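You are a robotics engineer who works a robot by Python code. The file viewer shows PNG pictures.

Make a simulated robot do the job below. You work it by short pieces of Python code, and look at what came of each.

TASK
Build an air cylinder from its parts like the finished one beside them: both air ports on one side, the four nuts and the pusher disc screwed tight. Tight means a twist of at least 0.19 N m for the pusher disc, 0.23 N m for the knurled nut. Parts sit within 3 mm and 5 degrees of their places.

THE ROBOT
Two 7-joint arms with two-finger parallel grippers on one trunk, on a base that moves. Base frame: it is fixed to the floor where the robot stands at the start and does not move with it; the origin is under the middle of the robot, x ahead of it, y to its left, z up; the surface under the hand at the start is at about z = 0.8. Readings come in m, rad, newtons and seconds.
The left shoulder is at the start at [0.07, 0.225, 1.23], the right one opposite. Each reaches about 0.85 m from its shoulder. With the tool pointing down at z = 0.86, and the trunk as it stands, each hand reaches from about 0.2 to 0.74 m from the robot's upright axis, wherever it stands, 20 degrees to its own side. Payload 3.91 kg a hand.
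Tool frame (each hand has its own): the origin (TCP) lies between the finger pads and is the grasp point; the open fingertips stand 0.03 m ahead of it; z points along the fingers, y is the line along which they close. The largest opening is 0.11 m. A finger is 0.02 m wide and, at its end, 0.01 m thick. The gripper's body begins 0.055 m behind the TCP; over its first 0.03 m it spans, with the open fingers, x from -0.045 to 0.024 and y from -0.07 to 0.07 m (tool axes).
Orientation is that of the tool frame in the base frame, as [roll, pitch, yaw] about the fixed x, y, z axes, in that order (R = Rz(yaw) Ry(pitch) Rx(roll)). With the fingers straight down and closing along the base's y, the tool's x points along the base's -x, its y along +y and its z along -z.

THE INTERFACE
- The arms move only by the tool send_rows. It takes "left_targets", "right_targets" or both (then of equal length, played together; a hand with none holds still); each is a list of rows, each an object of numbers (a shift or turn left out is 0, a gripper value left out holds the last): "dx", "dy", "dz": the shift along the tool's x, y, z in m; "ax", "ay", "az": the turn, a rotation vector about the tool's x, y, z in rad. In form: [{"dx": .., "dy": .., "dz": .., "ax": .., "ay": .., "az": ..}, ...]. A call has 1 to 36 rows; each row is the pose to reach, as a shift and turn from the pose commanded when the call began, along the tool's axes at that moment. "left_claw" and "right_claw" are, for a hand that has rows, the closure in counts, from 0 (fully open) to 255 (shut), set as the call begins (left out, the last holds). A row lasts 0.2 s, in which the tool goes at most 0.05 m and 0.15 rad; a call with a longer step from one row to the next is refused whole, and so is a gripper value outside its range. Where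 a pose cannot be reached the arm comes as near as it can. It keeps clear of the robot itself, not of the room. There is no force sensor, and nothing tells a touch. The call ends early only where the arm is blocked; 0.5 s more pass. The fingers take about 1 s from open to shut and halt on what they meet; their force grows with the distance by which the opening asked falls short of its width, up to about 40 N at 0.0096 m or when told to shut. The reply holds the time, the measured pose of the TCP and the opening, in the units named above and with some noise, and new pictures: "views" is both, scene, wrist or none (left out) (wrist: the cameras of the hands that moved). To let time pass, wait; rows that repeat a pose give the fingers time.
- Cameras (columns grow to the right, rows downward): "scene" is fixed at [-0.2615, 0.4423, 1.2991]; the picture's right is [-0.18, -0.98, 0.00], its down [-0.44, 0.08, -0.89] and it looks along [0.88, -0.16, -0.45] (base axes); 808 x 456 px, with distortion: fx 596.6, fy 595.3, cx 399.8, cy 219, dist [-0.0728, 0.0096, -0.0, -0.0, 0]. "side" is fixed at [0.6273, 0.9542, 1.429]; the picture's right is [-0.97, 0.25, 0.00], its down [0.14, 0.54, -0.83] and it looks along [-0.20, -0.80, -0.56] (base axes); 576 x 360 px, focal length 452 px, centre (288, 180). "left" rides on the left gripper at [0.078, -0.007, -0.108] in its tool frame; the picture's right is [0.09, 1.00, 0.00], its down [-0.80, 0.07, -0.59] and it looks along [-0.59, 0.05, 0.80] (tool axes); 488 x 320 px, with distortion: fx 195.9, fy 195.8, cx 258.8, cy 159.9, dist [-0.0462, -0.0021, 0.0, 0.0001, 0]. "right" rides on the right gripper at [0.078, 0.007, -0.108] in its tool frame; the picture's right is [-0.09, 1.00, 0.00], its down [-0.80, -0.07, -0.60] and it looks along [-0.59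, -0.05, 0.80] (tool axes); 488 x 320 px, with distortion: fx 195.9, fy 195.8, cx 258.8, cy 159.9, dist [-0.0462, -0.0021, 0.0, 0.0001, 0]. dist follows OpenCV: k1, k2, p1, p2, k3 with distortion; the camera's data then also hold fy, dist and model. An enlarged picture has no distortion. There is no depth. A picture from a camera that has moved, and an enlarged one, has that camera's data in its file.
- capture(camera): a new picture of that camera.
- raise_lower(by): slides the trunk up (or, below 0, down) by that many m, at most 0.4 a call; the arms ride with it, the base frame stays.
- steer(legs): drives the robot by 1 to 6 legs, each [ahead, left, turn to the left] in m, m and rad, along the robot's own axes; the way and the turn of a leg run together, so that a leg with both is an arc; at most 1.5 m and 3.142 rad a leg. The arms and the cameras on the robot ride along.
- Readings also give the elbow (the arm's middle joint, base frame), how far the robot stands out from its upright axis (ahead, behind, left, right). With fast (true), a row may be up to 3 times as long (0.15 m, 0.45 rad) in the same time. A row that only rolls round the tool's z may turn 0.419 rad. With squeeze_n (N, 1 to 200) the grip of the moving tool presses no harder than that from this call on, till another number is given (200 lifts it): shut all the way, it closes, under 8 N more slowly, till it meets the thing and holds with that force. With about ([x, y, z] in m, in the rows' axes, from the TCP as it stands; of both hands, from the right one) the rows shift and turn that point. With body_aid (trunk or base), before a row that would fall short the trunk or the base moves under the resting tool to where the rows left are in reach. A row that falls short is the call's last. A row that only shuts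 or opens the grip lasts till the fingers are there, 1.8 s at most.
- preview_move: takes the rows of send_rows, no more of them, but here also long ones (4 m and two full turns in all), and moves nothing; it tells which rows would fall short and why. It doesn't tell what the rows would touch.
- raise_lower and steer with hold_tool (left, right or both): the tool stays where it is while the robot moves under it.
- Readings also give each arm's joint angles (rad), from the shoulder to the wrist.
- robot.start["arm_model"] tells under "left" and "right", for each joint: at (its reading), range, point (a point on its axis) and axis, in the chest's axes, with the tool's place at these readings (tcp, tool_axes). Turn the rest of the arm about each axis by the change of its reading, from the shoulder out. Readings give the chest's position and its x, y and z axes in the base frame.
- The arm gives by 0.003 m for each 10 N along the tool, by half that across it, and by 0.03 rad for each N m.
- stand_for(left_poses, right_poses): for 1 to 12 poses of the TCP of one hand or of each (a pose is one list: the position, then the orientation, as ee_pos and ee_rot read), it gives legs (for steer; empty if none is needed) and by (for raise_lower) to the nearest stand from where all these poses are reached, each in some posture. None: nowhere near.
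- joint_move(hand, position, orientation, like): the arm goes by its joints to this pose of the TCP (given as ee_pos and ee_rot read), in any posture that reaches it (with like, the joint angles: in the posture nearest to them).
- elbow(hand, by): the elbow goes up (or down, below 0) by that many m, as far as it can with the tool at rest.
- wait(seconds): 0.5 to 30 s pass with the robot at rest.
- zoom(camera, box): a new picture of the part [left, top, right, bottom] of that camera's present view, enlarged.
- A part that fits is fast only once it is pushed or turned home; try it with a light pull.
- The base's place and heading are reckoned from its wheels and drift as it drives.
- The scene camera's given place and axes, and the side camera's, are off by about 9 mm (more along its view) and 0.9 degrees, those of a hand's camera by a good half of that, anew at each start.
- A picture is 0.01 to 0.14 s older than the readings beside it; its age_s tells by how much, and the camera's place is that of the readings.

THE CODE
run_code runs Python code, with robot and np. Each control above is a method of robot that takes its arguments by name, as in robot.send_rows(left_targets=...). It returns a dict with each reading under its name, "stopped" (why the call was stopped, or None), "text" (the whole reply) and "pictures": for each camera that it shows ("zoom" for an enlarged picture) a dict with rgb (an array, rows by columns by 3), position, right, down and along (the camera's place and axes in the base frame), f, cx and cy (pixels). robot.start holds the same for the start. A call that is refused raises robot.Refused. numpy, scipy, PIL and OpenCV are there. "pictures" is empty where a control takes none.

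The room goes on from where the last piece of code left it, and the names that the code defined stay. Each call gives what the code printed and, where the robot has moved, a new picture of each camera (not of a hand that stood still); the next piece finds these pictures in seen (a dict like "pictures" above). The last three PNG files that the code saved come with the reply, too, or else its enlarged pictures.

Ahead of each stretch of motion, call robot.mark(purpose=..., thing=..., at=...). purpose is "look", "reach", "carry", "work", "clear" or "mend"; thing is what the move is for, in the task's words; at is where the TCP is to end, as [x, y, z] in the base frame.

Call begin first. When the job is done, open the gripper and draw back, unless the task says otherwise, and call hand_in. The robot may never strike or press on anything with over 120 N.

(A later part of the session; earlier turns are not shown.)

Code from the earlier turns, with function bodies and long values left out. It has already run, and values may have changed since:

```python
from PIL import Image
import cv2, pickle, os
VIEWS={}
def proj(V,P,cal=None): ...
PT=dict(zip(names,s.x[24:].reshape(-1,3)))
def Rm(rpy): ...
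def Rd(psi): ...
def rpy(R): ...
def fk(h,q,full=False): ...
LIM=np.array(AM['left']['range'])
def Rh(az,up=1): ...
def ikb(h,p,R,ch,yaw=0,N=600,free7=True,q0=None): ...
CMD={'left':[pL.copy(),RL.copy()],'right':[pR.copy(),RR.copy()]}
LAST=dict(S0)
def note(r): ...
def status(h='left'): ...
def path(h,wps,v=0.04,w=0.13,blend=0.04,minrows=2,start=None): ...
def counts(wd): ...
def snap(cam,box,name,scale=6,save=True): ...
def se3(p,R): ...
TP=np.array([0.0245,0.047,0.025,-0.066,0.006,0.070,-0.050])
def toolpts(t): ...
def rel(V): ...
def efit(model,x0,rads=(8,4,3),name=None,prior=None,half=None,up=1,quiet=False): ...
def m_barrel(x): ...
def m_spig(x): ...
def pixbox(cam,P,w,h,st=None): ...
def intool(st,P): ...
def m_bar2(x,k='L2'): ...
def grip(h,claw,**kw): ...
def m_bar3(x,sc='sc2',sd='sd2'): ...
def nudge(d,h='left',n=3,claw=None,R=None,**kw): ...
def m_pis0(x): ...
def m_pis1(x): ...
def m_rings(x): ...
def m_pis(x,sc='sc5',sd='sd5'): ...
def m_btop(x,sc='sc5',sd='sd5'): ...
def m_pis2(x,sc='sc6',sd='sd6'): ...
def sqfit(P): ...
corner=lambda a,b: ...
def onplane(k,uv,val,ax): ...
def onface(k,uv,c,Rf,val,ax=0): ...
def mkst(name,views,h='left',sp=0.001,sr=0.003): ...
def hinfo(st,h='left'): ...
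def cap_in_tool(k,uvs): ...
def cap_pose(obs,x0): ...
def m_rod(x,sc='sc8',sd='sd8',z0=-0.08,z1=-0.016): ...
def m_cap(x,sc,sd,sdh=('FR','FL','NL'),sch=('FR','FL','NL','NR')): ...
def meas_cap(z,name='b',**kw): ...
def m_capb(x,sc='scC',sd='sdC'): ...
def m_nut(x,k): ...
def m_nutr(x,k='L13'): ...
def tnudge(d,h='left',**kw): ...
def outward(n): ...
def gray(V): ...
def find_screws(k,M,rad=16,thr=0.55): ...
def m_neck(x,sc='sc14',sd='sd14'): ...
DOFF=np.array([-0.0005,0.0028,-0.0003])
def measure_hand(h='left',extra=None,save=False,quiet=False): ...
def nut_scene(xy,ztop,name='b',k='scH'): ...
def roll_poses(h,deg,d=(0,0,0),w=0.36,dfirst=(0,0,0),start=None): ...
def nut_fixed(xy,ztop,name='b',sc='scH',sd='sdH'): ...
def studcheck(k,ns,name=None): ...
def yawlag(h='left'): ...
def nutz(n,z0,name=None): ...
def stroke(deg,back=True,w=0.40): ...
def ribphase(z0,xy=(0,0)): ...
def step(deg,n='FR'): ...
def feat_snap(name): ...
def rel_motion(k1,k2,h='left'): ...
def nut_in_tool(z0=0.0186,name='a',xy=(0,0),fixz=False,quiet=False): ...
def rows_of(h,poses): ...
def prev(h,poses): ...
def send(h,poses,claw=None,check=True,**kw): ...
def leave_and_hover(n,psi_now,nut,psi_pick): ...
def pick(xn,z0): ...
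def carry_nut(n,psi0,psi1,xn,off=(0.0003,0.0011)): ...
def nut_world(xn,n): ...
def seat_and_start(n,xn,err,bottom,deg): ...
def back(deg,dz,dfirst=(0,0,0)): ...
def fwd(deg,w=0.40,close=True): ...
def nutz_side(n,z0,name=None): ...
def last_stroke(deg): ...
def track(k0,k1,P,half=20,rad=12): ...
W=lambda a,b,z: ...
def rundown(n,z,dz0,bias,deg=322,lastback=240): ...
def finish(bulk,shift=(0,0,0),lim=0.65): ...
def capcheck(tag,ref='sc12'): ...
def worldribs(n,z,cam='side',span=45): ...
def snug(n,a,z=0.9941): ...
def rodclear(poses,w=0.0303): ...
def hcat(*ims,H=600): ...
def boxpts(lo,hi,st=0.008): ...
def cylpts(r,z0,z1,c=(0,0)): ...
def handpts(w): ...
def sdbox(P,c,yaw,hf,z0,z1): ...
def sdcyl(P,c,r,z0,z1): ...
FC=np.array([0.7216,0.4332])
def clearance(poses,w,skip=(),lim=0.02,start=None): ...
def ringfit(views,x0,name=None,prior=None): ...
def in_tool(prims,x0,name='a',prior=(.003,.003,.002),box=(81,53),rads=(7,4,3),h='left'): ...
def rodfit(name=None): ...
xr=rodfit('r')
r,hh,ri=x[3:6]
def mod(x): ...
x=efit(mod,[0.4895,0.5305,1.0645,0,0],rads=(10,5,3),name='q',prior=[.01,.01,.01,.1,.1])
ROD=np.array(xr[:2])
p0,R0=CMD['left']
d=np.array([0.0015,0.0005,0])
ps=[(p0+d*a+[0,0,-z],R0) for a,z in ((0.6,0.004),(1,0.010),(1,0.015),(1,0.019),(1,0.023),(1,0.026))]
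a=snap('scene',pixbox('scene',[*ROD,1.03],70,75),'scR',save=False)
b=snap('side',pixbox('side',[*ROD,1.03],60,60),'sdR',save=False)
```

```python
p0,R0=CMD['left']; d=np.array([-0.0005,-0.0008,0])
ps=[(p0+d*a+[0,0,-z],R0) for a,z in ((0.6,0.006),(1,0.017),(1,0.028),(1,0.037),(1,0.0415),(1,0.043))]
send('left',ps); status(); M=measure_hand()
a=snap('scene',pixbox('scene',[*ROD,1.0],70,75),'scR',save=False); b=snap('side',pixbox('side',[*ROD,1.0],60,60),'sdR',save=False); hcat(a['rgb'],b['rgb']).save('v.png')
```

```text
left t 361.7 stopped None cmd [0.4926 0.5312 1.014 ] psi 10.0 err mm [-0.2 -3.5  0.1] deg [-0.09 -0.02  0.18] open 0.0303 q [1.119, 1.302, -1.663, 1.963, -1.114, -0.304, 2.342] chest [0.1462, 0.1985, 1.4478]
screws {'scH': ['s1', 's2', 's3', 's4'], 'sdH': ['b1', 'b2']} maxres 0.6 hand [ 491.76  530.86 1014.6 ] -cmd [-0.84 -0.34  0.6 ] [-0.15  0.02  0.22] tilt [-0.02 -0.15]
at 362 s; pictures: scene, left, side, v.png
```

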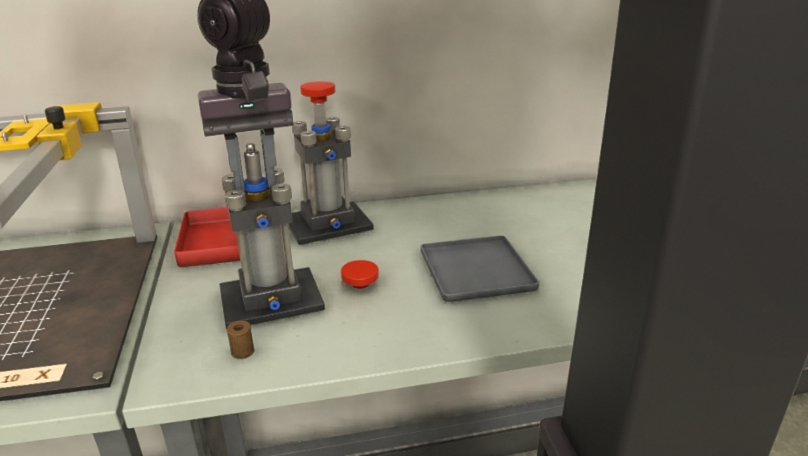

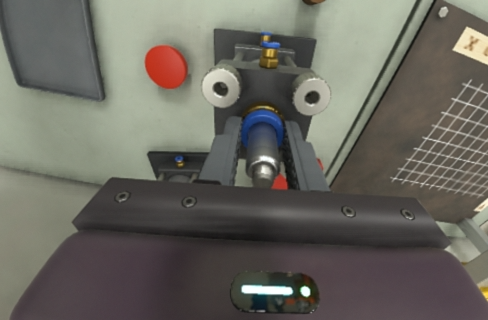

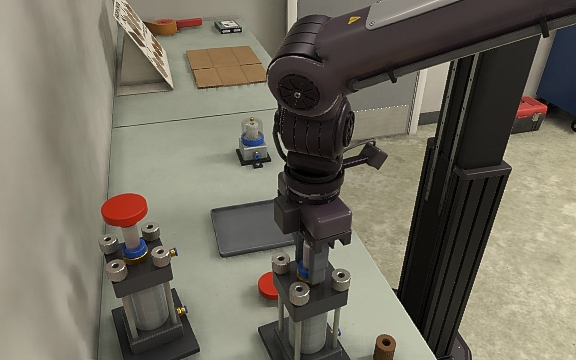

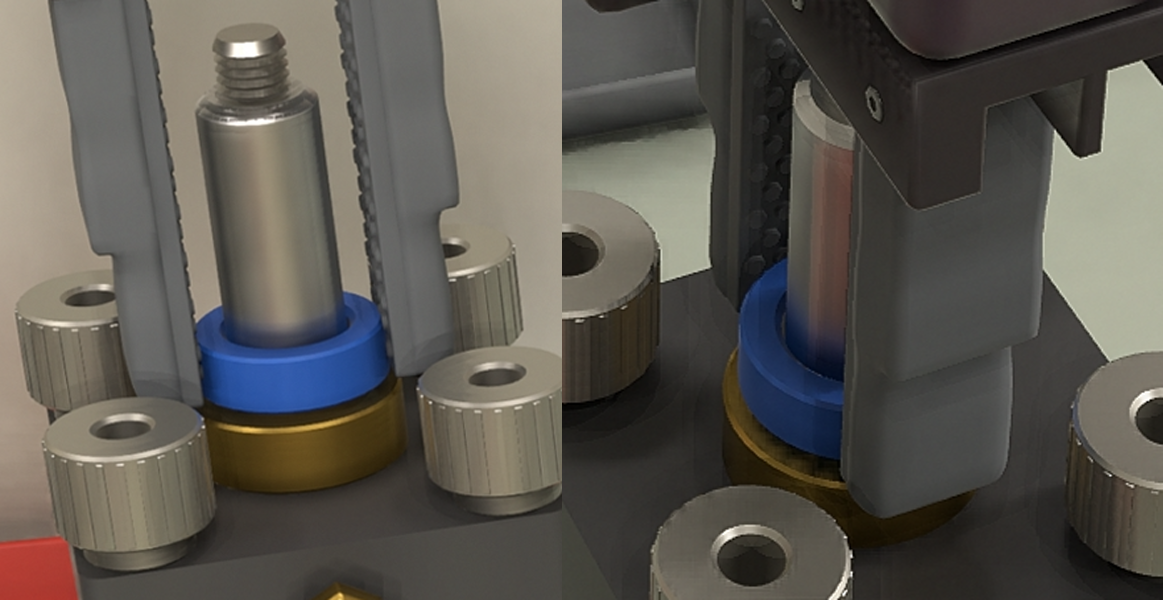

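```python
nudge([-0.0003,0,-0.0021],n=2); M=measure_hand()
robot.mark(purpose="clear",thing="blue ring",at=[0.4923,0.5312,1.09])
grip('left',counts(0.040)); status()
def ringz(C,z0,tag,name=None):
    snap('scene',pixbox('scene',[*C,0.99],70,60),tag,save=False)
    def mod(x):
        c=np.array([C[0],x[0],x[1]]); return [(tag,('c',0.016,-0.0094,-50,50),c,None),(tag,('c',0.0154,0,-50,50),c,None),(tag,('s',0.016,-0.009,-0.001,1),c,None),(tag,('s',0.016,-0.009,-0.001,-1),c,None)]
    return efit(mod,[C[1],z0],rads=(6,4,3),name=name)
ringz(ROD,0.9948,'g1','g1'); ringz(FC,0.9948,'g2','g2')
p0,R0=CMD['left']; N=PT['disc']; tD=np.array([N[0]+0.001,N[1]+0.0016,0.8435])
W_=[(p0+[0,0,0.072],Rd(10)),([0.505,0.44,1.085],Rd(10)),([0.513,0.392,1.0],Rd(10)),(tD+[0,0,0.02],Rd(10))]
ps=path('left',W_,v=0.04,w=0.145,blend=0.008); print(len(ps),clearance([CMD['left']]+ps,0.04),clearance(ps[1:],0.072)); print(prev('left',ps)[:600]); print([np.round(p*1000) for p,R in ps])
```

```text
screws {'scH': ['s1', 's2', 's3', 's4'], 'sdH': ['b1', 'b2']} maxres 0.5 hand [ 491.57  530.77 1013.17] -cmd [-0.73 -0.43  1.27] [-0.16  0.14  0.27] tilt [-0.14 -0.16]
left t 363.3 stopped None cmd [0.4923 0.5312 1.0119] psi 10.0 err mm [ 0.7 -3.3  0.3] deg [-0.36  0.17  0.06] open 0.0403 q [1.114, 1.299, -1.663, 1.957, -1.107, -0.302, 2.339] chest [0.146, 0.1982, 1.4474]
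fit [530.92 994.43]  res [('g1', 20, 0.1), ('g1', 20, -0.1), ('g1', 20, -0.4), ('g1', 20, -0.4)]
fit [433.15 994.65]  res [('g2', 10, 0.1), ('g2', 16, -0.0), ('g2', 20, 0.1), ('g2', 19, 0.1)]
13 {('fing', 'block'): (11.6, 0.0), ('fing', 'nuts'): (5.0, 0.7), ('fing', 'bush'): (1.7, 0.0), ('fing', 'rod'): (5.3, 2.7)} {('fing', 'rod'): (9.1, 1.7)}
every row is in reach
[array([ 492.,  531., 1023.]), array([ 492.,  531., 1052.]), array([ 493.,  524., 1084.]), array([ 498.,  488., 1084.]), array([ 503.,  452., 1085.]), array([ 507.,  427., 1063.]), array([ 510.,  410., 1031.]), array([513., 393., 999.]), array([513., 393., 963.]), array([513., 394., 926.]), array([513., 395., 891.]), array([513., 396., 870.]), array([513., 396., 864.])]
at 363 s; pictures: scene, left, side, g1.png, g2.png
```

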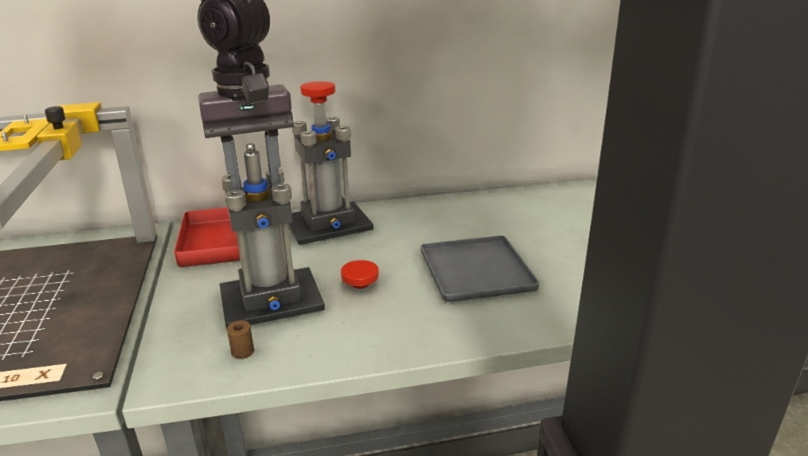

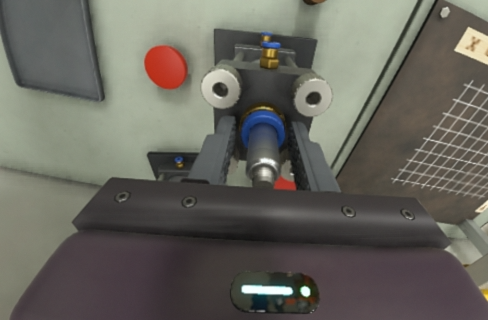

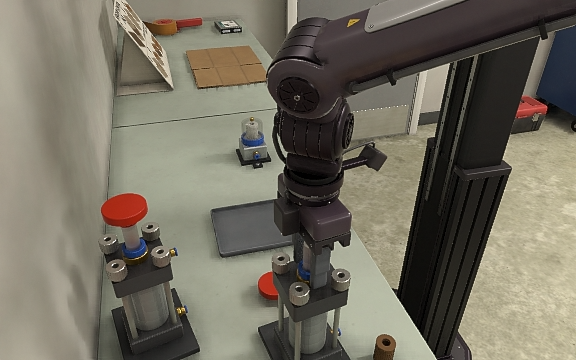

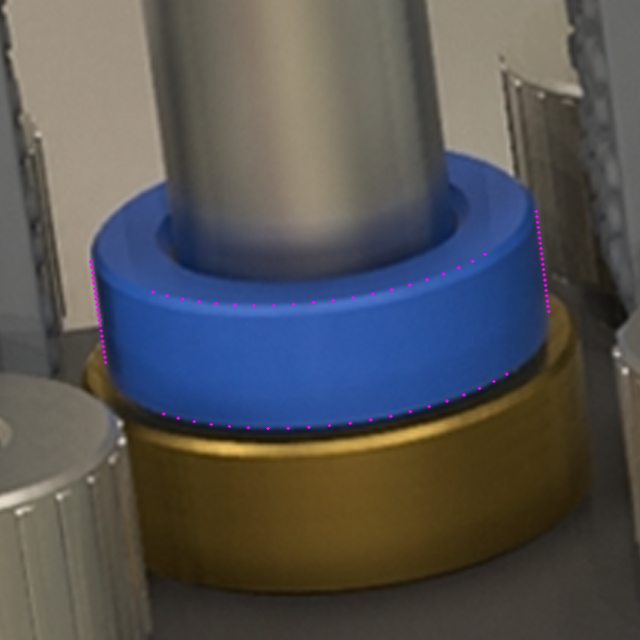

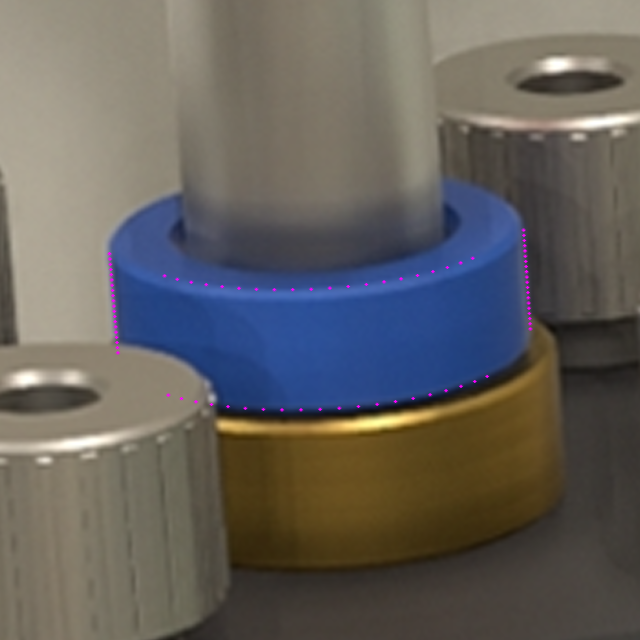

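```python
robot.mark(purpose="reach",thing="pusher disc",at=list(tD))
W_=[(p0+[0,0,0.078],Rd(10)),([0.505,0.44,1.088],Rd(10)),([0.513,0.392,1.0],Rd(10)),(tD+[0,0,0.02],Rd(10))]
ps=path('left',W_,v=0.04,w=0.145,blend=0.008); print(len(ps),clearance([CMD['left']]+ps,0.072))
send('left',ps,claw=counts(0.072)); status(); M=measure_hand()
a=snap('scene',pixbox('scene',PT['disc'],70,60),'scD',save=False); b=snap('side',pixbox('side',PT['disc'],60,60),'sdD',save=False); hcat(a['rgb'],b['rgb']).save('v.png')
x=in_tool([('c',0.029,-0.001,100,260),('c',0.029,-0.013,-50,50)],M[:3,:3].T@(PT['disc']-M[:3,3]),'a',prior=(.003,.003,.001),box=(110,80))
```

```text
13 {('fing', 'block'): (11.6, 0.0), ('fing', 'nuts'): (5.8, 0.7), ('fing', 'bush'): (17.6, 0.0), ('fing', 'rod'): (13.6, 4.3)}
left t 366.3 stopped None cmd [0.5134 0.3962 0.8635] psi 10.0 err mm [-2.3 -6.5 -0.9] deg [-0.36  0.17  0.18] open 0.0721 q [0.949, 0.7, -1.829, 1.51, -0.855, -0.419, 2.463] chest [0.1457, 0.1968, 1.4452]
screws {'scH': ['s3', 's4'], 'sdH': ['b2']} maxres 0.0 hand [512.01 392.74 862.34] -cmd [-1.43 -3.46 -1.16] [-0.34  0.17  0.17] tilt [-0.17 -0.34]
fit [-2.06  2.15 34.3 ]  res [('LN', 32, -0.0), ('LN', 15, 0.0)]
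at 366 s; pictures: scene, left, side, v.png, a.png
```

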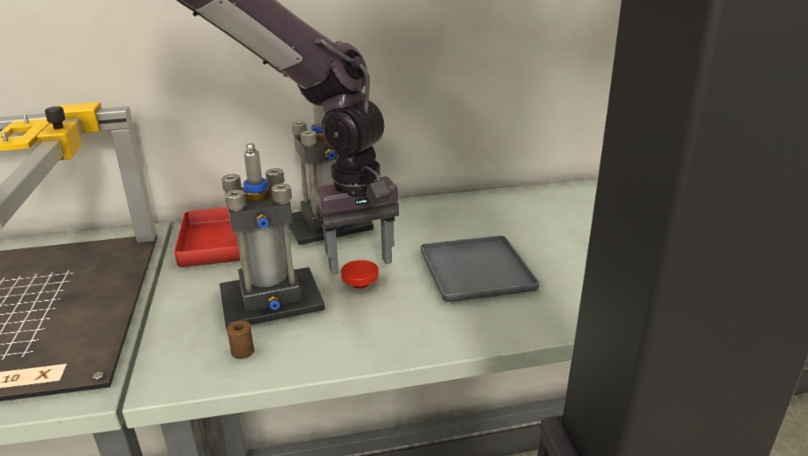

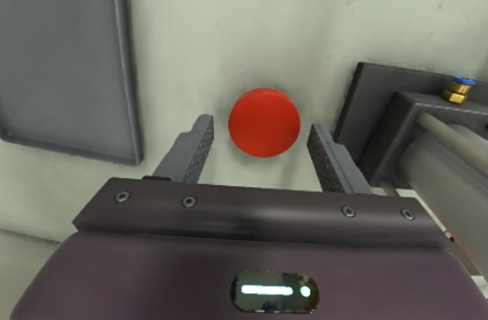

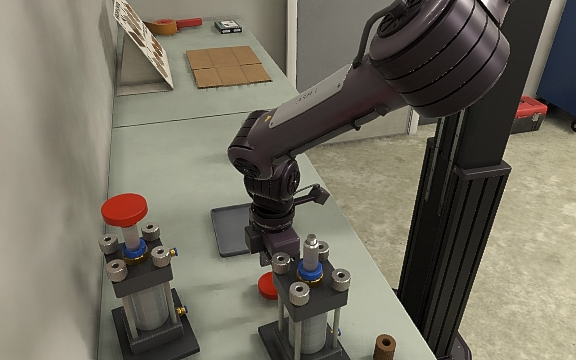

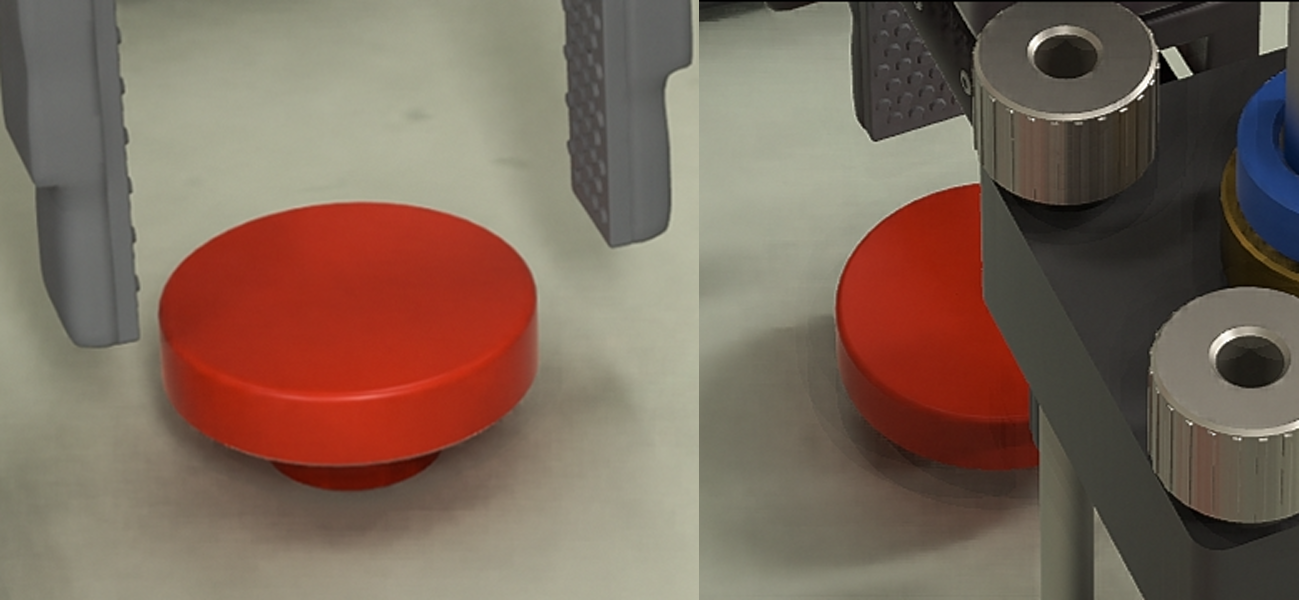

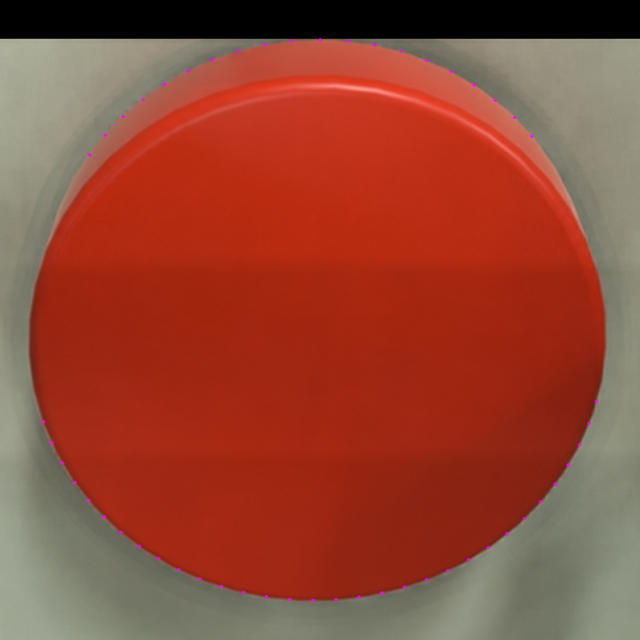

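```python
def disc_prims(r,th,rh,H,view):
    P=[('c',r,-0.0012,110,250),('s',r,-th+0.002,-0.002,1),('s',r,-th+0.002,-0.002,-1),('c',r,-th+0.001,-70,70)]
    return P
def mod(x):
    c=np.array(x[:3]); r,th,rh,H=x[3:7]
    return [('scD',p,c,None) for p in disc_prims(r,th,rh,H,0)]+[('scD',('c',rh,-H+0.0005,-50,50),c,None)]+[('sdD',p,c,None) for p in [('c',r,-0.0012,-175,-100),('s',r,-th+0.002,-0.002,-1),('c',r,-th+0.001,-80,-5)]]
x=efit(mod,[*PT['disc'],0.029,0.014,0.014,0.0262],rads=(8,4,3),name='p',prior=[.01,.01,.01,.01,.01,.01,.001])
def mod(x):
    c=np.array(x[:3]); r,th,rh,H=x[3:7]
    return [(k,p,c,None) for k in ('f1','f2') for p in disc_prims(r,th,rh,H,0)]+[('f1',p,c,None) for p in [('c',rh,-H+0.0005,-70,70),('s',rh,-H+0.001,-0.02,1),('s',rh,-H+0.001,-0.02,-1)]]
xf=efit(mod,[*PT['fdisc'],0.029,0.014,0.014,0.0262],rads=(8,4,3),name='q')
```

```text
fit [512.39 394.92 829.65  28.76  13.98  13.57  27.77]  res [('scD', 28, -0.0), ('scD', 20, 0.0), ('scD', 20, 0.1), ('scD', 28, 0.1), ('scD', 20, 0.0), ('sdD', 15, 0.1), ('sdD', 20, -0.2), ('sdD', 15, -0.1)]
fit [ 721.42  433.24 1065.1    28.85   13.83   13.81   27.8 ]  res [('f1', 28, 0.8), ('f1', 20, 0.1), ('f1', 20, 0.1), ('f1', 28, 0.1), ('f2', 28, -0.5), ('f2', 20, 0.0), ('f2', 20, -0.1), ('f2', 28, -0.1), ('f1', 18, -0.0), ('f1', 20, 0.1), ('f1', 20, -0.1)]
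at 366 s; pictures: p.png, q.png
```

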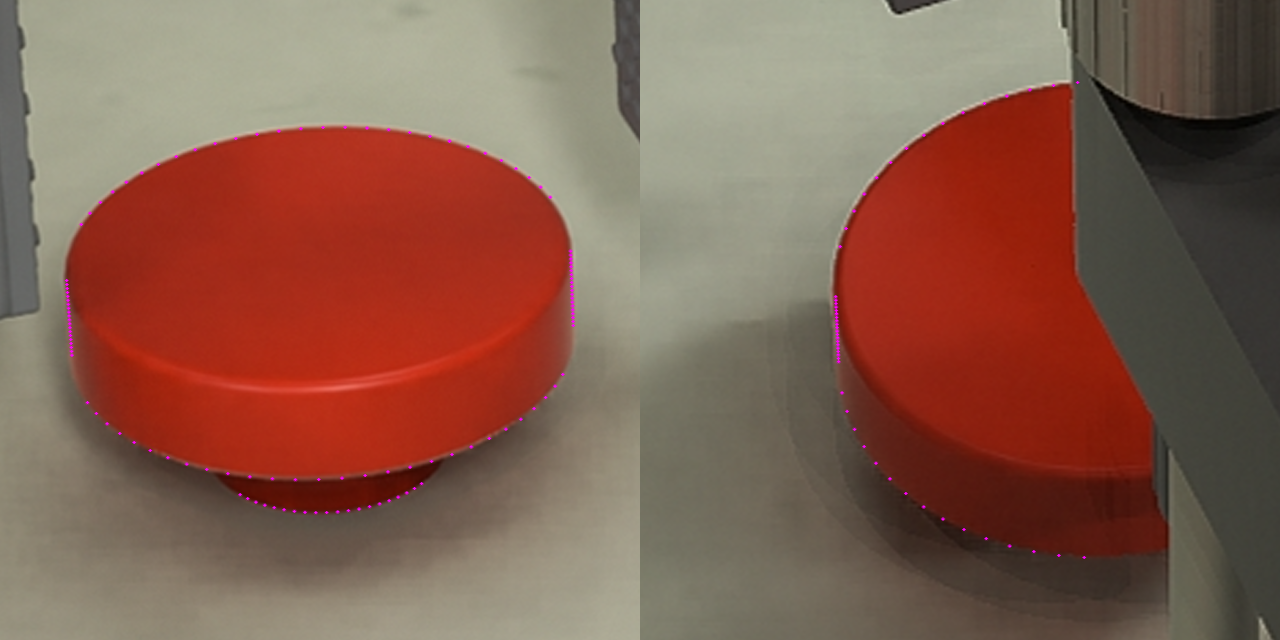

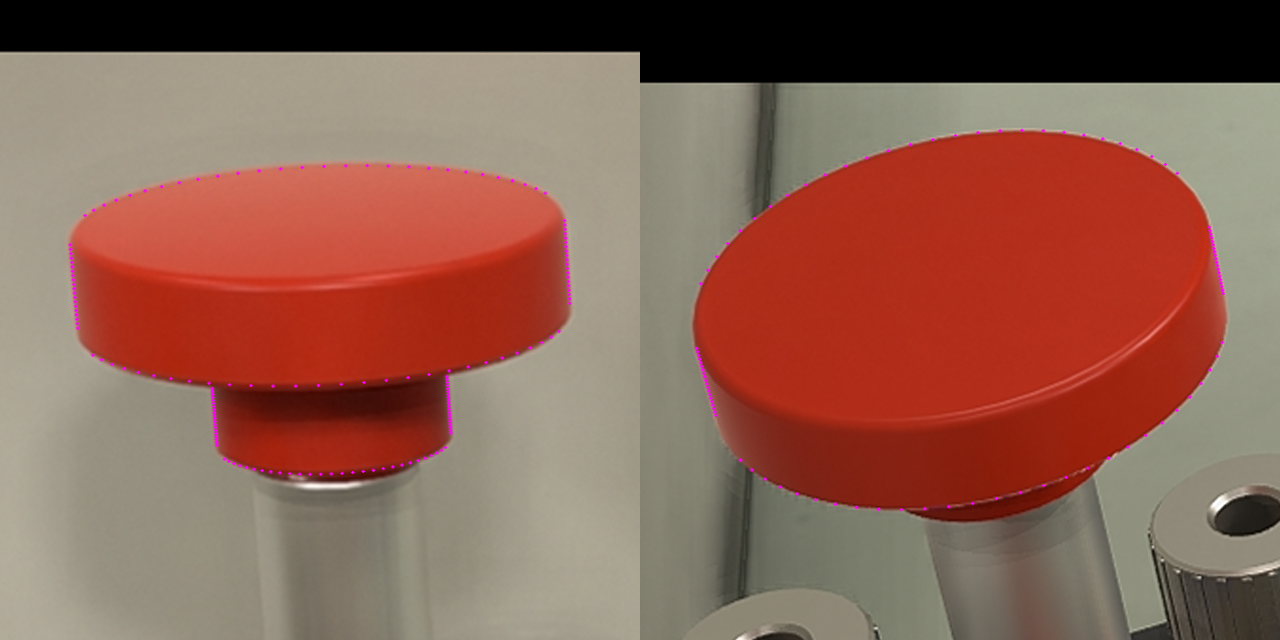

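```python
DR,DT,DRH,DH=0.0288,0.0139,0.0137,0.0278; PT['disc']=np.array([0.51239,0.39492,0.82965])
nudge([0.0007,0.0023,-0.0198],n=4); M=measure_hand()
DP=[('c',DR,-0.0012,110,250),('c',DR,-DT+0.001,-50,50)]
x=in_tool(DP,M[:3,:3].T@(PT['disc']-M[:3,3]),'a',prior=(.003,.003,.0003),box=(120,95))
```

```text
screws {'scH': ['s2', 's3', 's4'], 'sdH': []} maxres 0.1 hand [513.2  396.79 843.4 ] -cmd [-0.94 -1.71 -0.3 ] [-0.33  0.17  0.06] tilt [-0.17 -0.33]
fit [ 0.8  -1.63 13.67]  res [('LN', 28, 0.0), ('LN', 20, 0.1)]
at 368 s; pictures: scene, left, side, a.png
```

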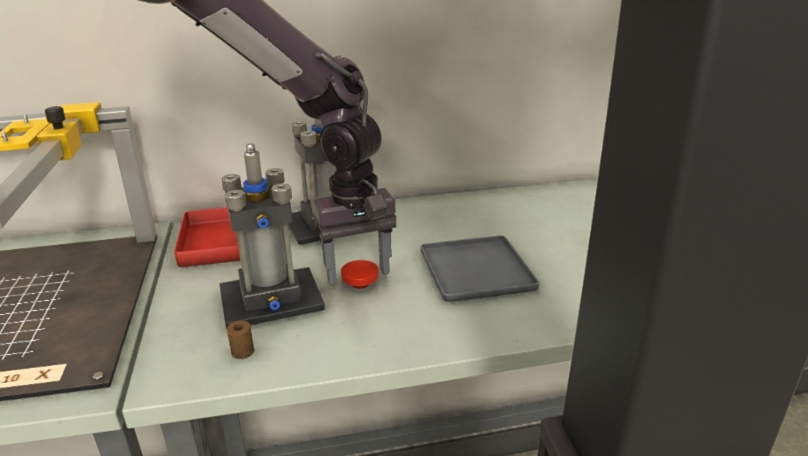

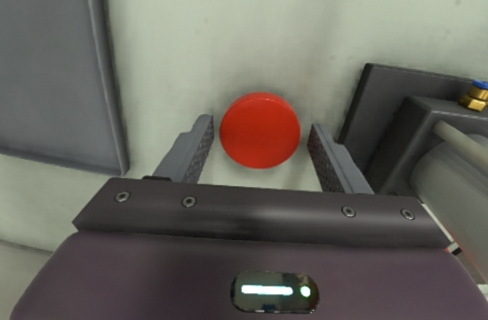

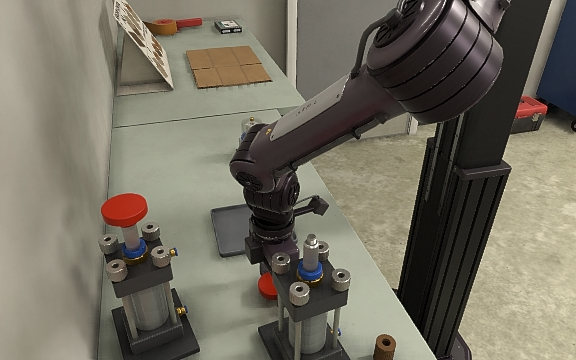

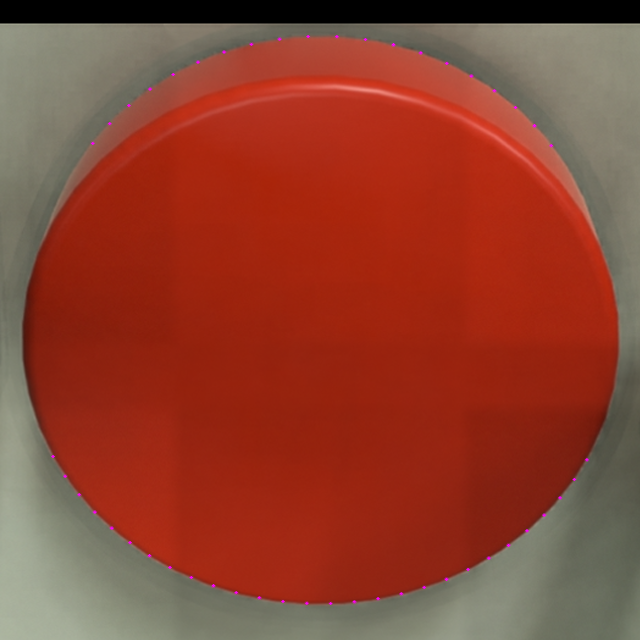

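```python
p0,R0=CMD['left']; send('left',[(p0+R0@[0.0007,-0.0015,0.0007],R0)],claw=255,squeeze_n=25,check=False)
if LAST['left_opening']>0.0585: grip('left',255)
status(); M=measure_hand()
x=in_tool(DP,M[:3,:3].T@(PT['disc']-M[:3,3]),None,prior=(.003,.003,.0003),box=(120,95))
print(LAST['chest position'],LAST['right_joint angles'],LAST['right_ee_pos'],LAST['right_opening'],LAST['left_elbow'] if 'left_elbow' in LAST else list(LAST))
ch=np.array(LAST['chest position'])
for az in (40,55,70,85,100):
  for up in (1,-1):
    R=Rh(az,up); q,mg,el=ikb('right',np.r_[ROD,1.017]-0.014*R[:,2],R,ch,0,N=500,free7=False)
    if len(q):
        seen_=[]
        for i in np.argsort(-mg):
            if all(abs(q[i]-s).max()>1.2 for s in seen_) and mg[i]>0.12: seen_.append(q[i]); print(az,up,np.round(q[i],2),round(mg[i],2),np.round(el[i],2))
```

```text
left t 369.1 stopped None cmd [0.5137 0.3969 0.843 ] psi 10.0 err mm [-0.6 -3.9 -0.7] deg [-0.26 -0.05  0.23] open 0.0568 q [0.915, 0.674, -1.836, 1.443, -0.805, -0.41, 2.421] chest [0.1461, 0.1967, 1.4452]
screws {'scH': ['s2', 's3', 's4'], 'sdH': ['b1']} maxres 0.1 hand [513.3  395.25 843.14] -cmd [-0.4  -1.65  0.14] [-0.25 -0.03  0.23] tilt [ 0.03 -0.25]
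fit [-0.27 -0.05 13.26]  res [('LN', 28, -0.0), ('LN', 20, 0.1)]
[0.1461, 0.1967, 1.4452] [2.896, 0.899, -2.395, 2.225, -1.428, 0.75, -2.964] [0.503, -0.0562, 1.3725] 0.1099 [0.4073, 0.592, 1.2897]
55 1 [ 0.2  -0.24 -1.45  0.9   0.51  0.27 -2.79] 0.17 [0.27 0.06 1.16]
55 -1 [ 0.2  -0.24 -1.45  0.91  0.5   0.27  0.35] 0.17 [0.27 0.06 1.16]
70 1 [ 0.36 -0.14 -1.5   0.95  0.27  0.34 -2.68] 0.26 [0.32 0.03 1.17]
70 1 [ 0.07 -0.27 -0.83  0.94 -0.38  0.31  2.88] 0.12 [0.25 0.06 1.16]
70 -1 [ 0.35 -0.14 -1.48  0.96  0.26  0.34  0.44] 0.26 [0.32 0.03 1.17]
85 1 [ 0.52 -0.15 -1.54  0.87  0.05  0.51 -2.6 ] 0.26 [0.36 0.03 1.19]
85 -1 [ 0.52 -0.14 -1.54  0.87  0.05  0.51  0.54] 0.26 [0.36 0.03 1.19]
100 1 [ 0.68 -0.27 -1.69  0.61 -0.02  0.81 -2.45] 0.14 [0.39 0.07 1.22]
100 -1 [ 0.68 -0.26 -1.68  0.61 -0.05  0.8   0.67] 0.14 [0.39 0.07 1.22]
at 369 s; pictures: scene, left, side, 1064_zoom.png, 1065_zoom.png, 1066_zoom.png
```

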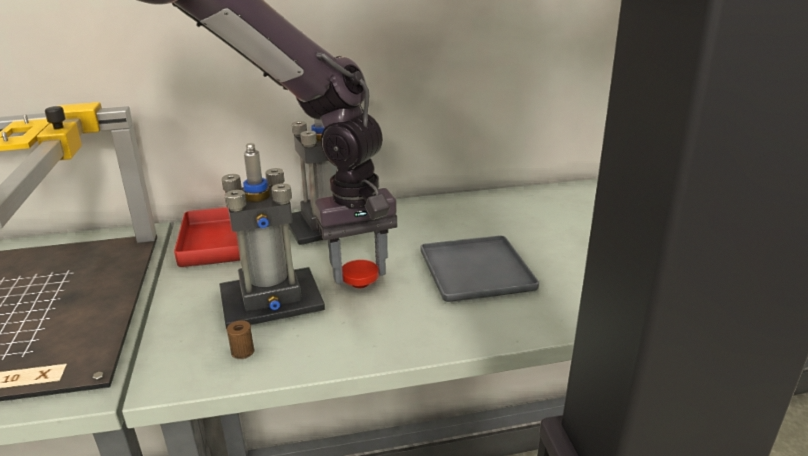

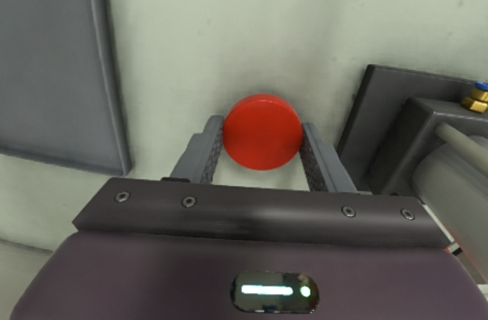

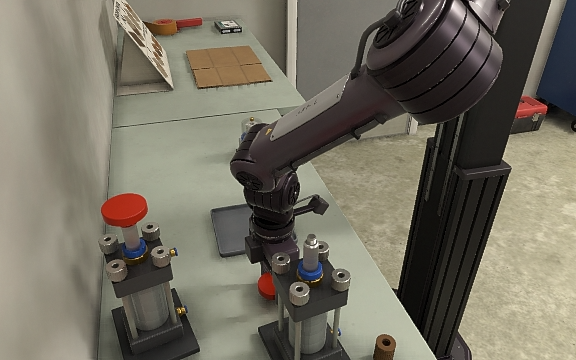

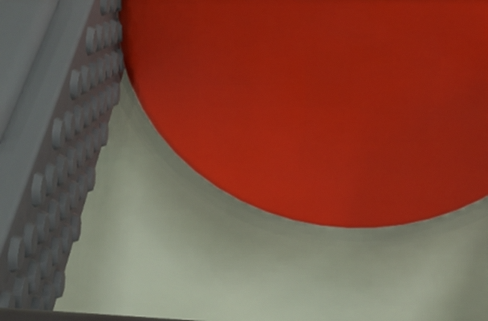

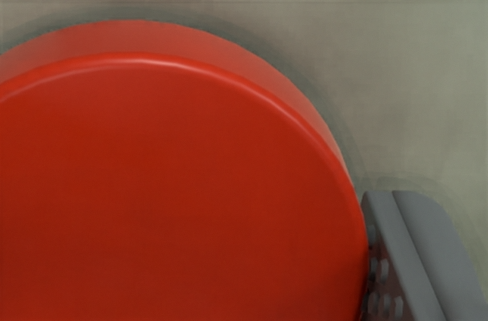

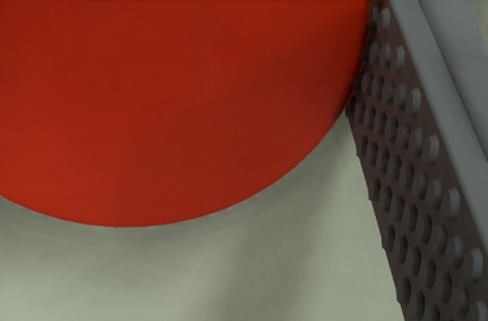

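```python
print(LIM.T); q0=np.array(LAST['right_joint angles'])
for az,back_,up_ in ((78,0.0,0),(78,0.10,0.02),(78,0.16,0.04),(78,0.25,0.06)):
    R=Rh(az,1); p=np.r_[ROD,1.017+up_]-(0.014+back_)*R[:,2]
    q,mg,el=ikb('right',p,R,ch,0,N=1200,free7=False); print('--',az,back_,p); seen_=[]
    for i in np.argsort(-mg):
        if all(abs(q[i]-s).max()>0.7 for s in seen_) and mg[i]>0.05: seen_.append(q[i]); print('  ',np.round(q[i],2),round(mg[i],2),np.round(el[i],2))
R=Rh(78,1); p=np.r_[ROD,1.037]-(0.114)*R[:,2]; q,mg,el=ikb('right',p,R,ch,0,N=1200,free7=False); k=q[:,6]<0; q1=q[k][mg[k].argmax()]
for t in np.linspace(0,1,11):
    P,Q,pts,axs=fk('right',q0+(q1-q0)*t,True); print(round(t,1),np.round(P+ch,3),'z',np.round(Q[:,2],2),'elbow',np.round(pts[3]+ch,2),'wrist',np.round(pts[5]+ch,2))
```

```text
[[-1.1519 -0.4014 -2.5656  0.0349 -1.4661 -2.0071 -3.002 ]
 [ 2.9671  2.5656  2.5656  2.5133  1.4661  2.0071  3.002 ]]
-- 78 0.0 [0.4877 0.5171 1.017 ]
   [ 0.44 -0.13 -1.51  0.93  0.14  0.42 -2.64] 0.27 [0.34 0.03 1.18]
   [ 0.72 -0.25 -2.2   0.8   0.74  0.19 -1.94] 0.15 [0.39 0.06 1.22]
   [ 0.16 -0.28 -0.79  0.85 -0.56  0.3   2.87] 0.12 [0.27 0.07 1.17]
-- 78 0.1 [0.467  0.4193 1.037 ]
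   [ 0.66  0.21 -1.9   1.37  0.51  0.25 -2.36] 0.61 [ 0.39 -0.07  1.21]
   [-0.15 -0.16 -0.46  1.3  -0.89  0.05  2.75] 0.24 [0.19 0.03 1.15]
   [ 0.21  0.21 -1.2   1.4  -0.17  0.33 -2.92] 0.08 [ 0.28 -0.07  1.16]
-- 78 0.16 [0.4545 0.3606 1.057 ]
   [ 0.71  0.41 -1.95  1.6   0.53  0.24 -2.39] 0.61 [ 0.39 -0.13  1.23]
   [-0.31 -0.17 -0.25  1.5  -1.11 -0.08  2.75] 0.23 [0.14 0.03 1.16]
   [ 0.21  0.43 -1.24  1.63 -0.11  0.32 -2.84] 0.17 [ 0.28 -0.14  1.17]
-- 78 0.25 [0.4358 0.2726 1.077 ]
   [ 0.75  0.7  -2.01  1.84  0.55  0.32 -2.45] 0.55 [ 0.37 -0.21  1.26]
   [ 0.22  0.75 -1.31  1.87  0.    0.38 -2.74] 0.26 [ 0.27 -0.22  1.22]
   [-0.42 -0.1  -0.05  1.73 -1.33 -0.05  2.86] 0.14 [0.11 0.   1.16]
0.0 [ 0.497 -0.058  1.374] z [ 0.01  0.   -1.  ] elbow [ 0.27 -0.26  1.63] wrist [ 0.5  -0.06  1.56]
0.1 [ 0.532 -0.016  1.337] z [-0.03  0.1  -0.99] elbow [ 0.32 -0.24  1.63] wrist [ 0.54 -0.03  1.53]
0.2 [0.558 0.034 1.292] z [-0.08  0.21 -0.97] elbow [ 0.37 -0.23  1.61] wrist [ 0.57 -0.01  1.48]
0.3 [0.572 0.09  1.245] z [-0.13  0.34 -0.93] elbow [ 0.41 -0.21  1.58] wrist [0.6  0.02 1.42]
0.4 [0.574 0.149 1.198] z [-0.19  0.49 -0.85] elbow [ 0.45 -0.19  1.54] wrist [0.61 0.06 1.36]
0.5 [0.565 0.211 1.156] z [-0.23  0.63 -0.74] elbow [ 0.47 -0.18  1.49] wrist [0.61 0.09 1.3 ]
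0.6 [0.548 0.27  1.121] z [-0.24  0.77 -0.6 ] elbow [ 0.49 -0.16  1.43] wrist [0.59 0.12 1.23]
0.7 [0.527 0.323 1.094] z [-0.21  0.88 -0.43] elbow [ 0.48 -0.14  1.37] wrist [0.57 0.16 1.17]
0.8 [0.506 0.368 1.074] z [-0.13  0.96 -0.25] elbow [ 0.46 -0.12  1.31] wrist [0.53 0.19 1.12]
0.9 [0.486 0.401 1.056] z [ 0.02  0.99 -0.1 ] elbow [ 0.43 -0.1   1.25] wrist [0.48 0.21 1.08]
1.0 [0.467 0.419 1.037] z [ 0.21  0.98 -0.  ] elbow [ 0.39 -0.08  1.2 ] wrist [0.43 0.23 1.04]
at 369 s; pictures: none, as the robot has not moved
```

```python
robot.mark(purpose="carry",thing="pusher disc",at=[0.4907,0.5308,1.087])
p0,R0=CMD['left']; t=np.array([ROD[0]+0.0012,ROD[1]+0.0008,1.094])
ps=path('left',[([0.514,0.394,0.98],Rd(12)),([0.51,0.415,1.07],Rd(16)),([0.498,0.48,1.112],Rd(23)),(t+[0,0,0.014],Rd(28)),(t,Rd(28))],v=0.04,w=0.14,blend=0.012)
print(len(ps),clearance(ps,0.0568,skip=('table',))); print([np.round(p*1000) for p,R in ps[-7:]])
send('left',ps); status(); M=measure_hand()
def discfit(z0,name=None,xy=None,parts=('scR','sdR')):
    xy=ROD if xy is None else xy
    snap('scene',pixbox('scene',[*ROD,1.04],80,75),'scR',save=False); snap('side',pixbox('side',[*ROD,1.045],70,60),'sdR',save=False)
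    hcat(VIEWS['scR']['rgb'],VIEWS['sdR']['rgb']).save('v.png')
discfit(1.08)
```

```text
12 {}
[array([ 512.,  406., 1032.]), array([ 510.,  417., 1068.]), array([ 504.,  446., 1090.]), array([ 499.,  478., 1109.]), array([ 494.,  513., 1109.]), array([ 492.,  532., 1101.]), array([ 492.,  532., 1094.])]
left t 372.5 stopped None cmd [0.4919 0.5316 1.094 ] psi 28.0 err mm [-0.9 -2.4 -0.7] deg [-0.16  0.24  0.11] open 0.0567 q [1.342, 1.395, -1.642, 2.122, -1.333, -0.185, 2.768] chest [0.1462, 0.1976, 1.4445]
screws {'scH': ['s1', 's2', 's3', 's4'], 'sdH': ['b1', 'b2', 'b4']} maxres 0.5 hand [ 490.51  530.94 1093.26] -cmd [-1.34 -0.68 -0.74] [-0.35  0.36  0.21] tilt [-0.36 -0.35]
at 373 s; pictures: scene, left, side, v.png
```

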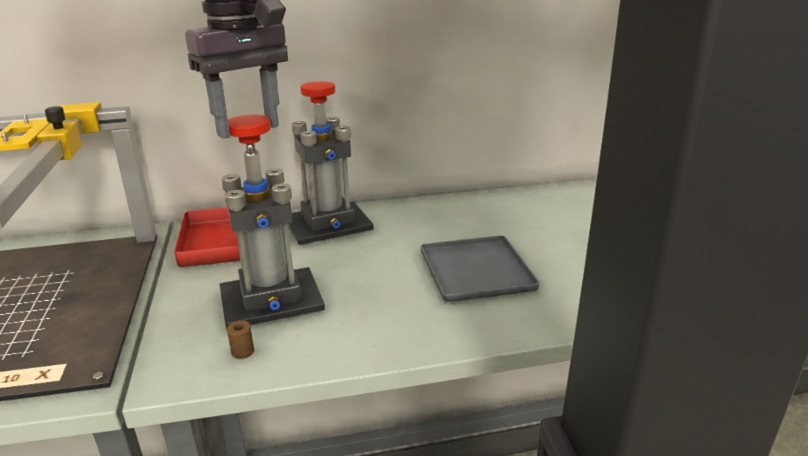

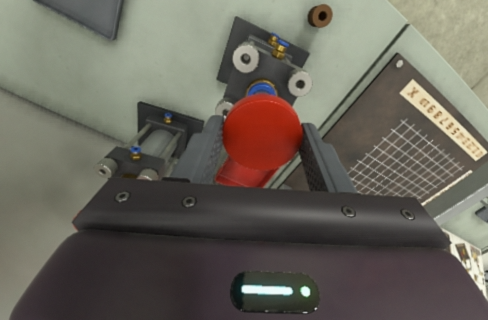

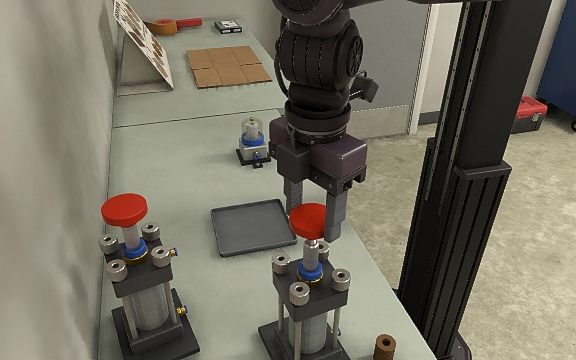

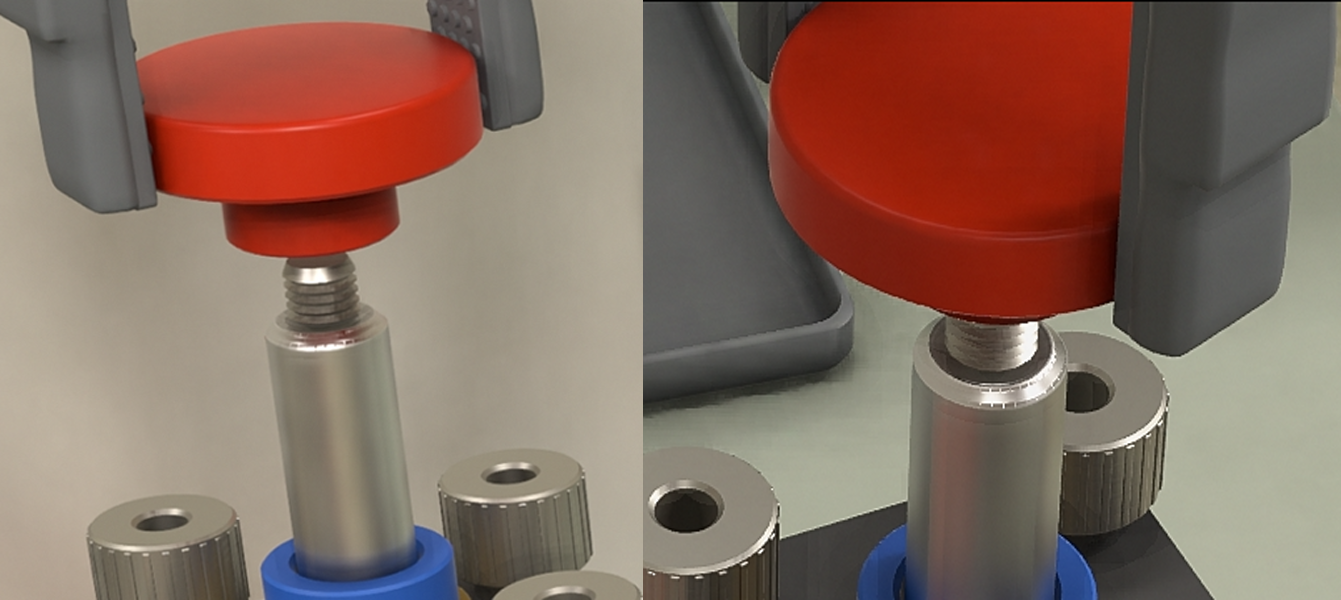

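```python
AZ=78; RR=Rh(AZ,1); tH=np.r_[ROD,1.017]-0.014*RR[:,2]
robot.mark(purpose="reach",thing="piston rod",at=list(tH))
pp=tH-0.10*RR[:,2]+[0,0,0.012]
r=note(robot.joint_move(hand='right',position=list(pp-DOFF),orientation=list(rpy(RR)),like=[0.55,0.2,-1.72,1.38,0.33,0.28,-2.5]))
CMD['right']=[pp.copy(),RR.copy()]; print(r['text'][:300]); status('right'); status('left')
Mr=measure_hand('right'); M=measure_hand()
```

```text
solution.py:74: UserWarning: Gimbal lock detected. Setting third angle to zero since it is not possible to uniquely determine all angles.
time_s: 377.6
left_ee_pos: [0.4911, 0.5297, 1.0931]
left_ee_rot: [-3.139, -0.005, -2.652]
left_opening: 0.0567
left_joint angles: [1.337, 1.389, -1.646, 2.119, -1.328, -0.19, 2.768]
left_elbow: [0.2819, 0.7153, 1.4264]
right_ee_pos: [0.4678, 0.4169, 1.0304]
right_ee_rot: [-1.318, -1.57, -0.464]
righ
right t 377.6 stopped None cmd [0.467  0.4193 1.029 ] psi -180.0 err mm [ 0.8 -2.4  1.4] deg [ 0.02  0.04 -0.1 ] open 0.1099 q [0.543, 0.251, -1.726, 1.379, 0.353, 0.323, -2.501] chest [0.146, 0.1997, 1.4479]
left t 377.6 stopped None cmd [0.4919 0.5316 1.094 ] psi 28.0 err mm [-0.8 -1.9 -0.9] deg [-0.27  0.18  0.05] open 0.0567 q [1.337, 1.389, -1.646, 2.119, -1.328, -0.19, 2.768] chest [0.146, 0.1997, 1.4479]
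screws {'scH': ['s1', 's2', 's3', 's4'], 'sdH': []} maxres 29.0 hand [ 467.79  420.52 1033.35] -cmd [0.84 1.22 4.35] [0.   0.02 0.26] tilt [11.66 56.1 ]
screws {'scH': ['s1', 's2', 's3', 's4'], 'sdH': ['b1', 'b2', 'b4']} maxres 0.5 hand [ 490.43  531.35 1093.08] -cmd [-1.43 -0.27 -0.92] [-0.4   0.4   0.18] tilt [-0.4 -0.4]
at 378 s; pictures: scene, right, side, 1083_zoom.png, 1084_zoom.png, 1085_zoom.png
```

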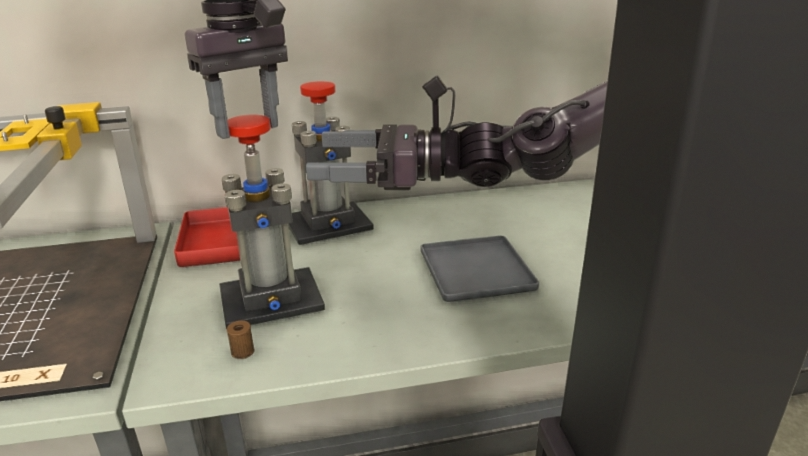

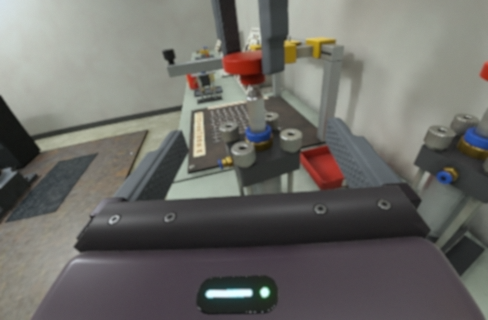

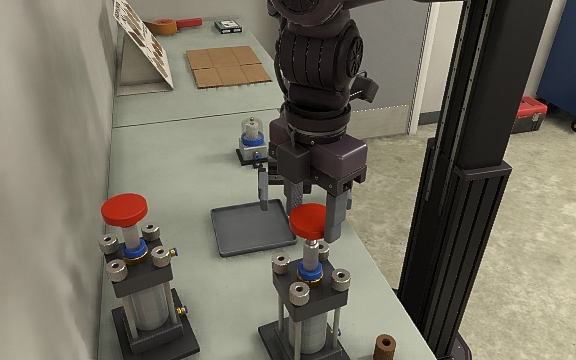

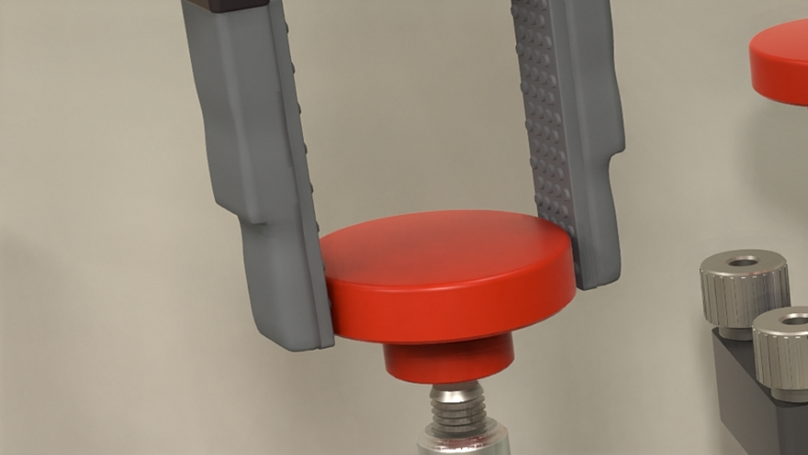

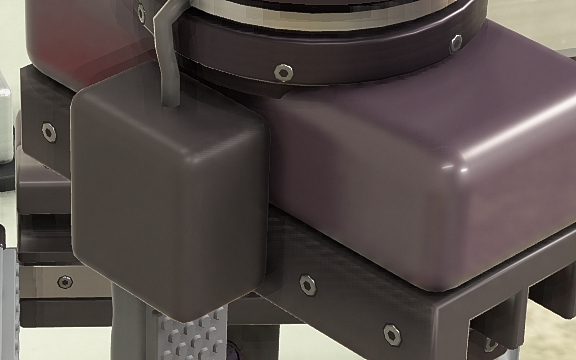

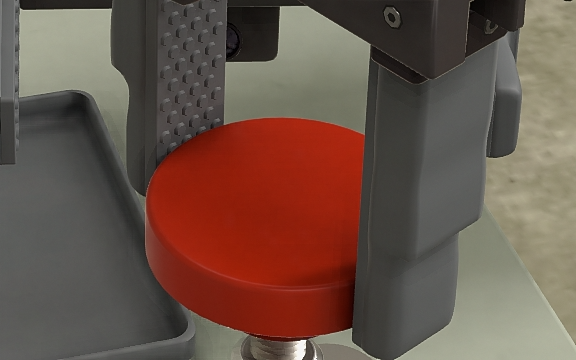

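```python
def overlay(V,M,w,name=None):
    im=V['rgb'].copy()
    for s in (1,-1):
        for a,b in (([-.01,w/2,.0276],[.01,w/2,.0276]),([-.01,w/2+.011,.0276],[.01,w/2+.011,.0276]),([.01,w/2,.0276],[.01,w/2+.011,.0276]),([-.01,w/2,.0276],[-.01,w/2+.011,.0276]),([.01,w/2,.0276],[.01,w/2,-.04]),([-.01,w/2,.0276],[-.01,w/2,-.04])):
            P=np.linspace(np.array(a)*[1,s,1],np.array(b)*[1,s,1],12)@M[:3,:3].T+M[:3,3]
            for u in proj(V,P)-0.5: cv2.circle(im,(int(u[0]*16),int(u[1]*16)),16,(255,0,255),-1,cv2.LINE_AA,4)
    for n,p in toolpts(TP).items():
        u=proj(V,M[:3,:3]@p+M[:3,3]).ravel()-0.5; cv2.circle(im,(int(u[0]*16),int(u[1]*16)),24,(0,255,0),-1,cv2.LINE_AA,4)
    return im
Mr=se3(np.array(LAST['right_ee_pos'])+DOFF,Rm(LAST['right_ee_rot']))
a=snap('scene',pixbox('scene',Mr[:3,3]-0.03*RR[:,2],125,90),'scQ',save=False); b=snap('side',pixbox('side',Mr[:3,3],120,80),'sdQ',save=False)
Image.fromarray(overlay(a,Mr,0.1099)).save('o1.png'); Image.fromarray(overlay(b,Mr,0.1099)).save('o2.png'); print(Mr)
```

```text
[[ 0.0007  0.9778  0.2096  0.4673]
 [-0.0004 -0.2096  0.9778  0.4197]
 [ 1.     -0.0008  0.0002  1.0301]
 [ 0.      0.      0.      1.    ]]
at 378 s; pictures: o1.png, o2.png
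```

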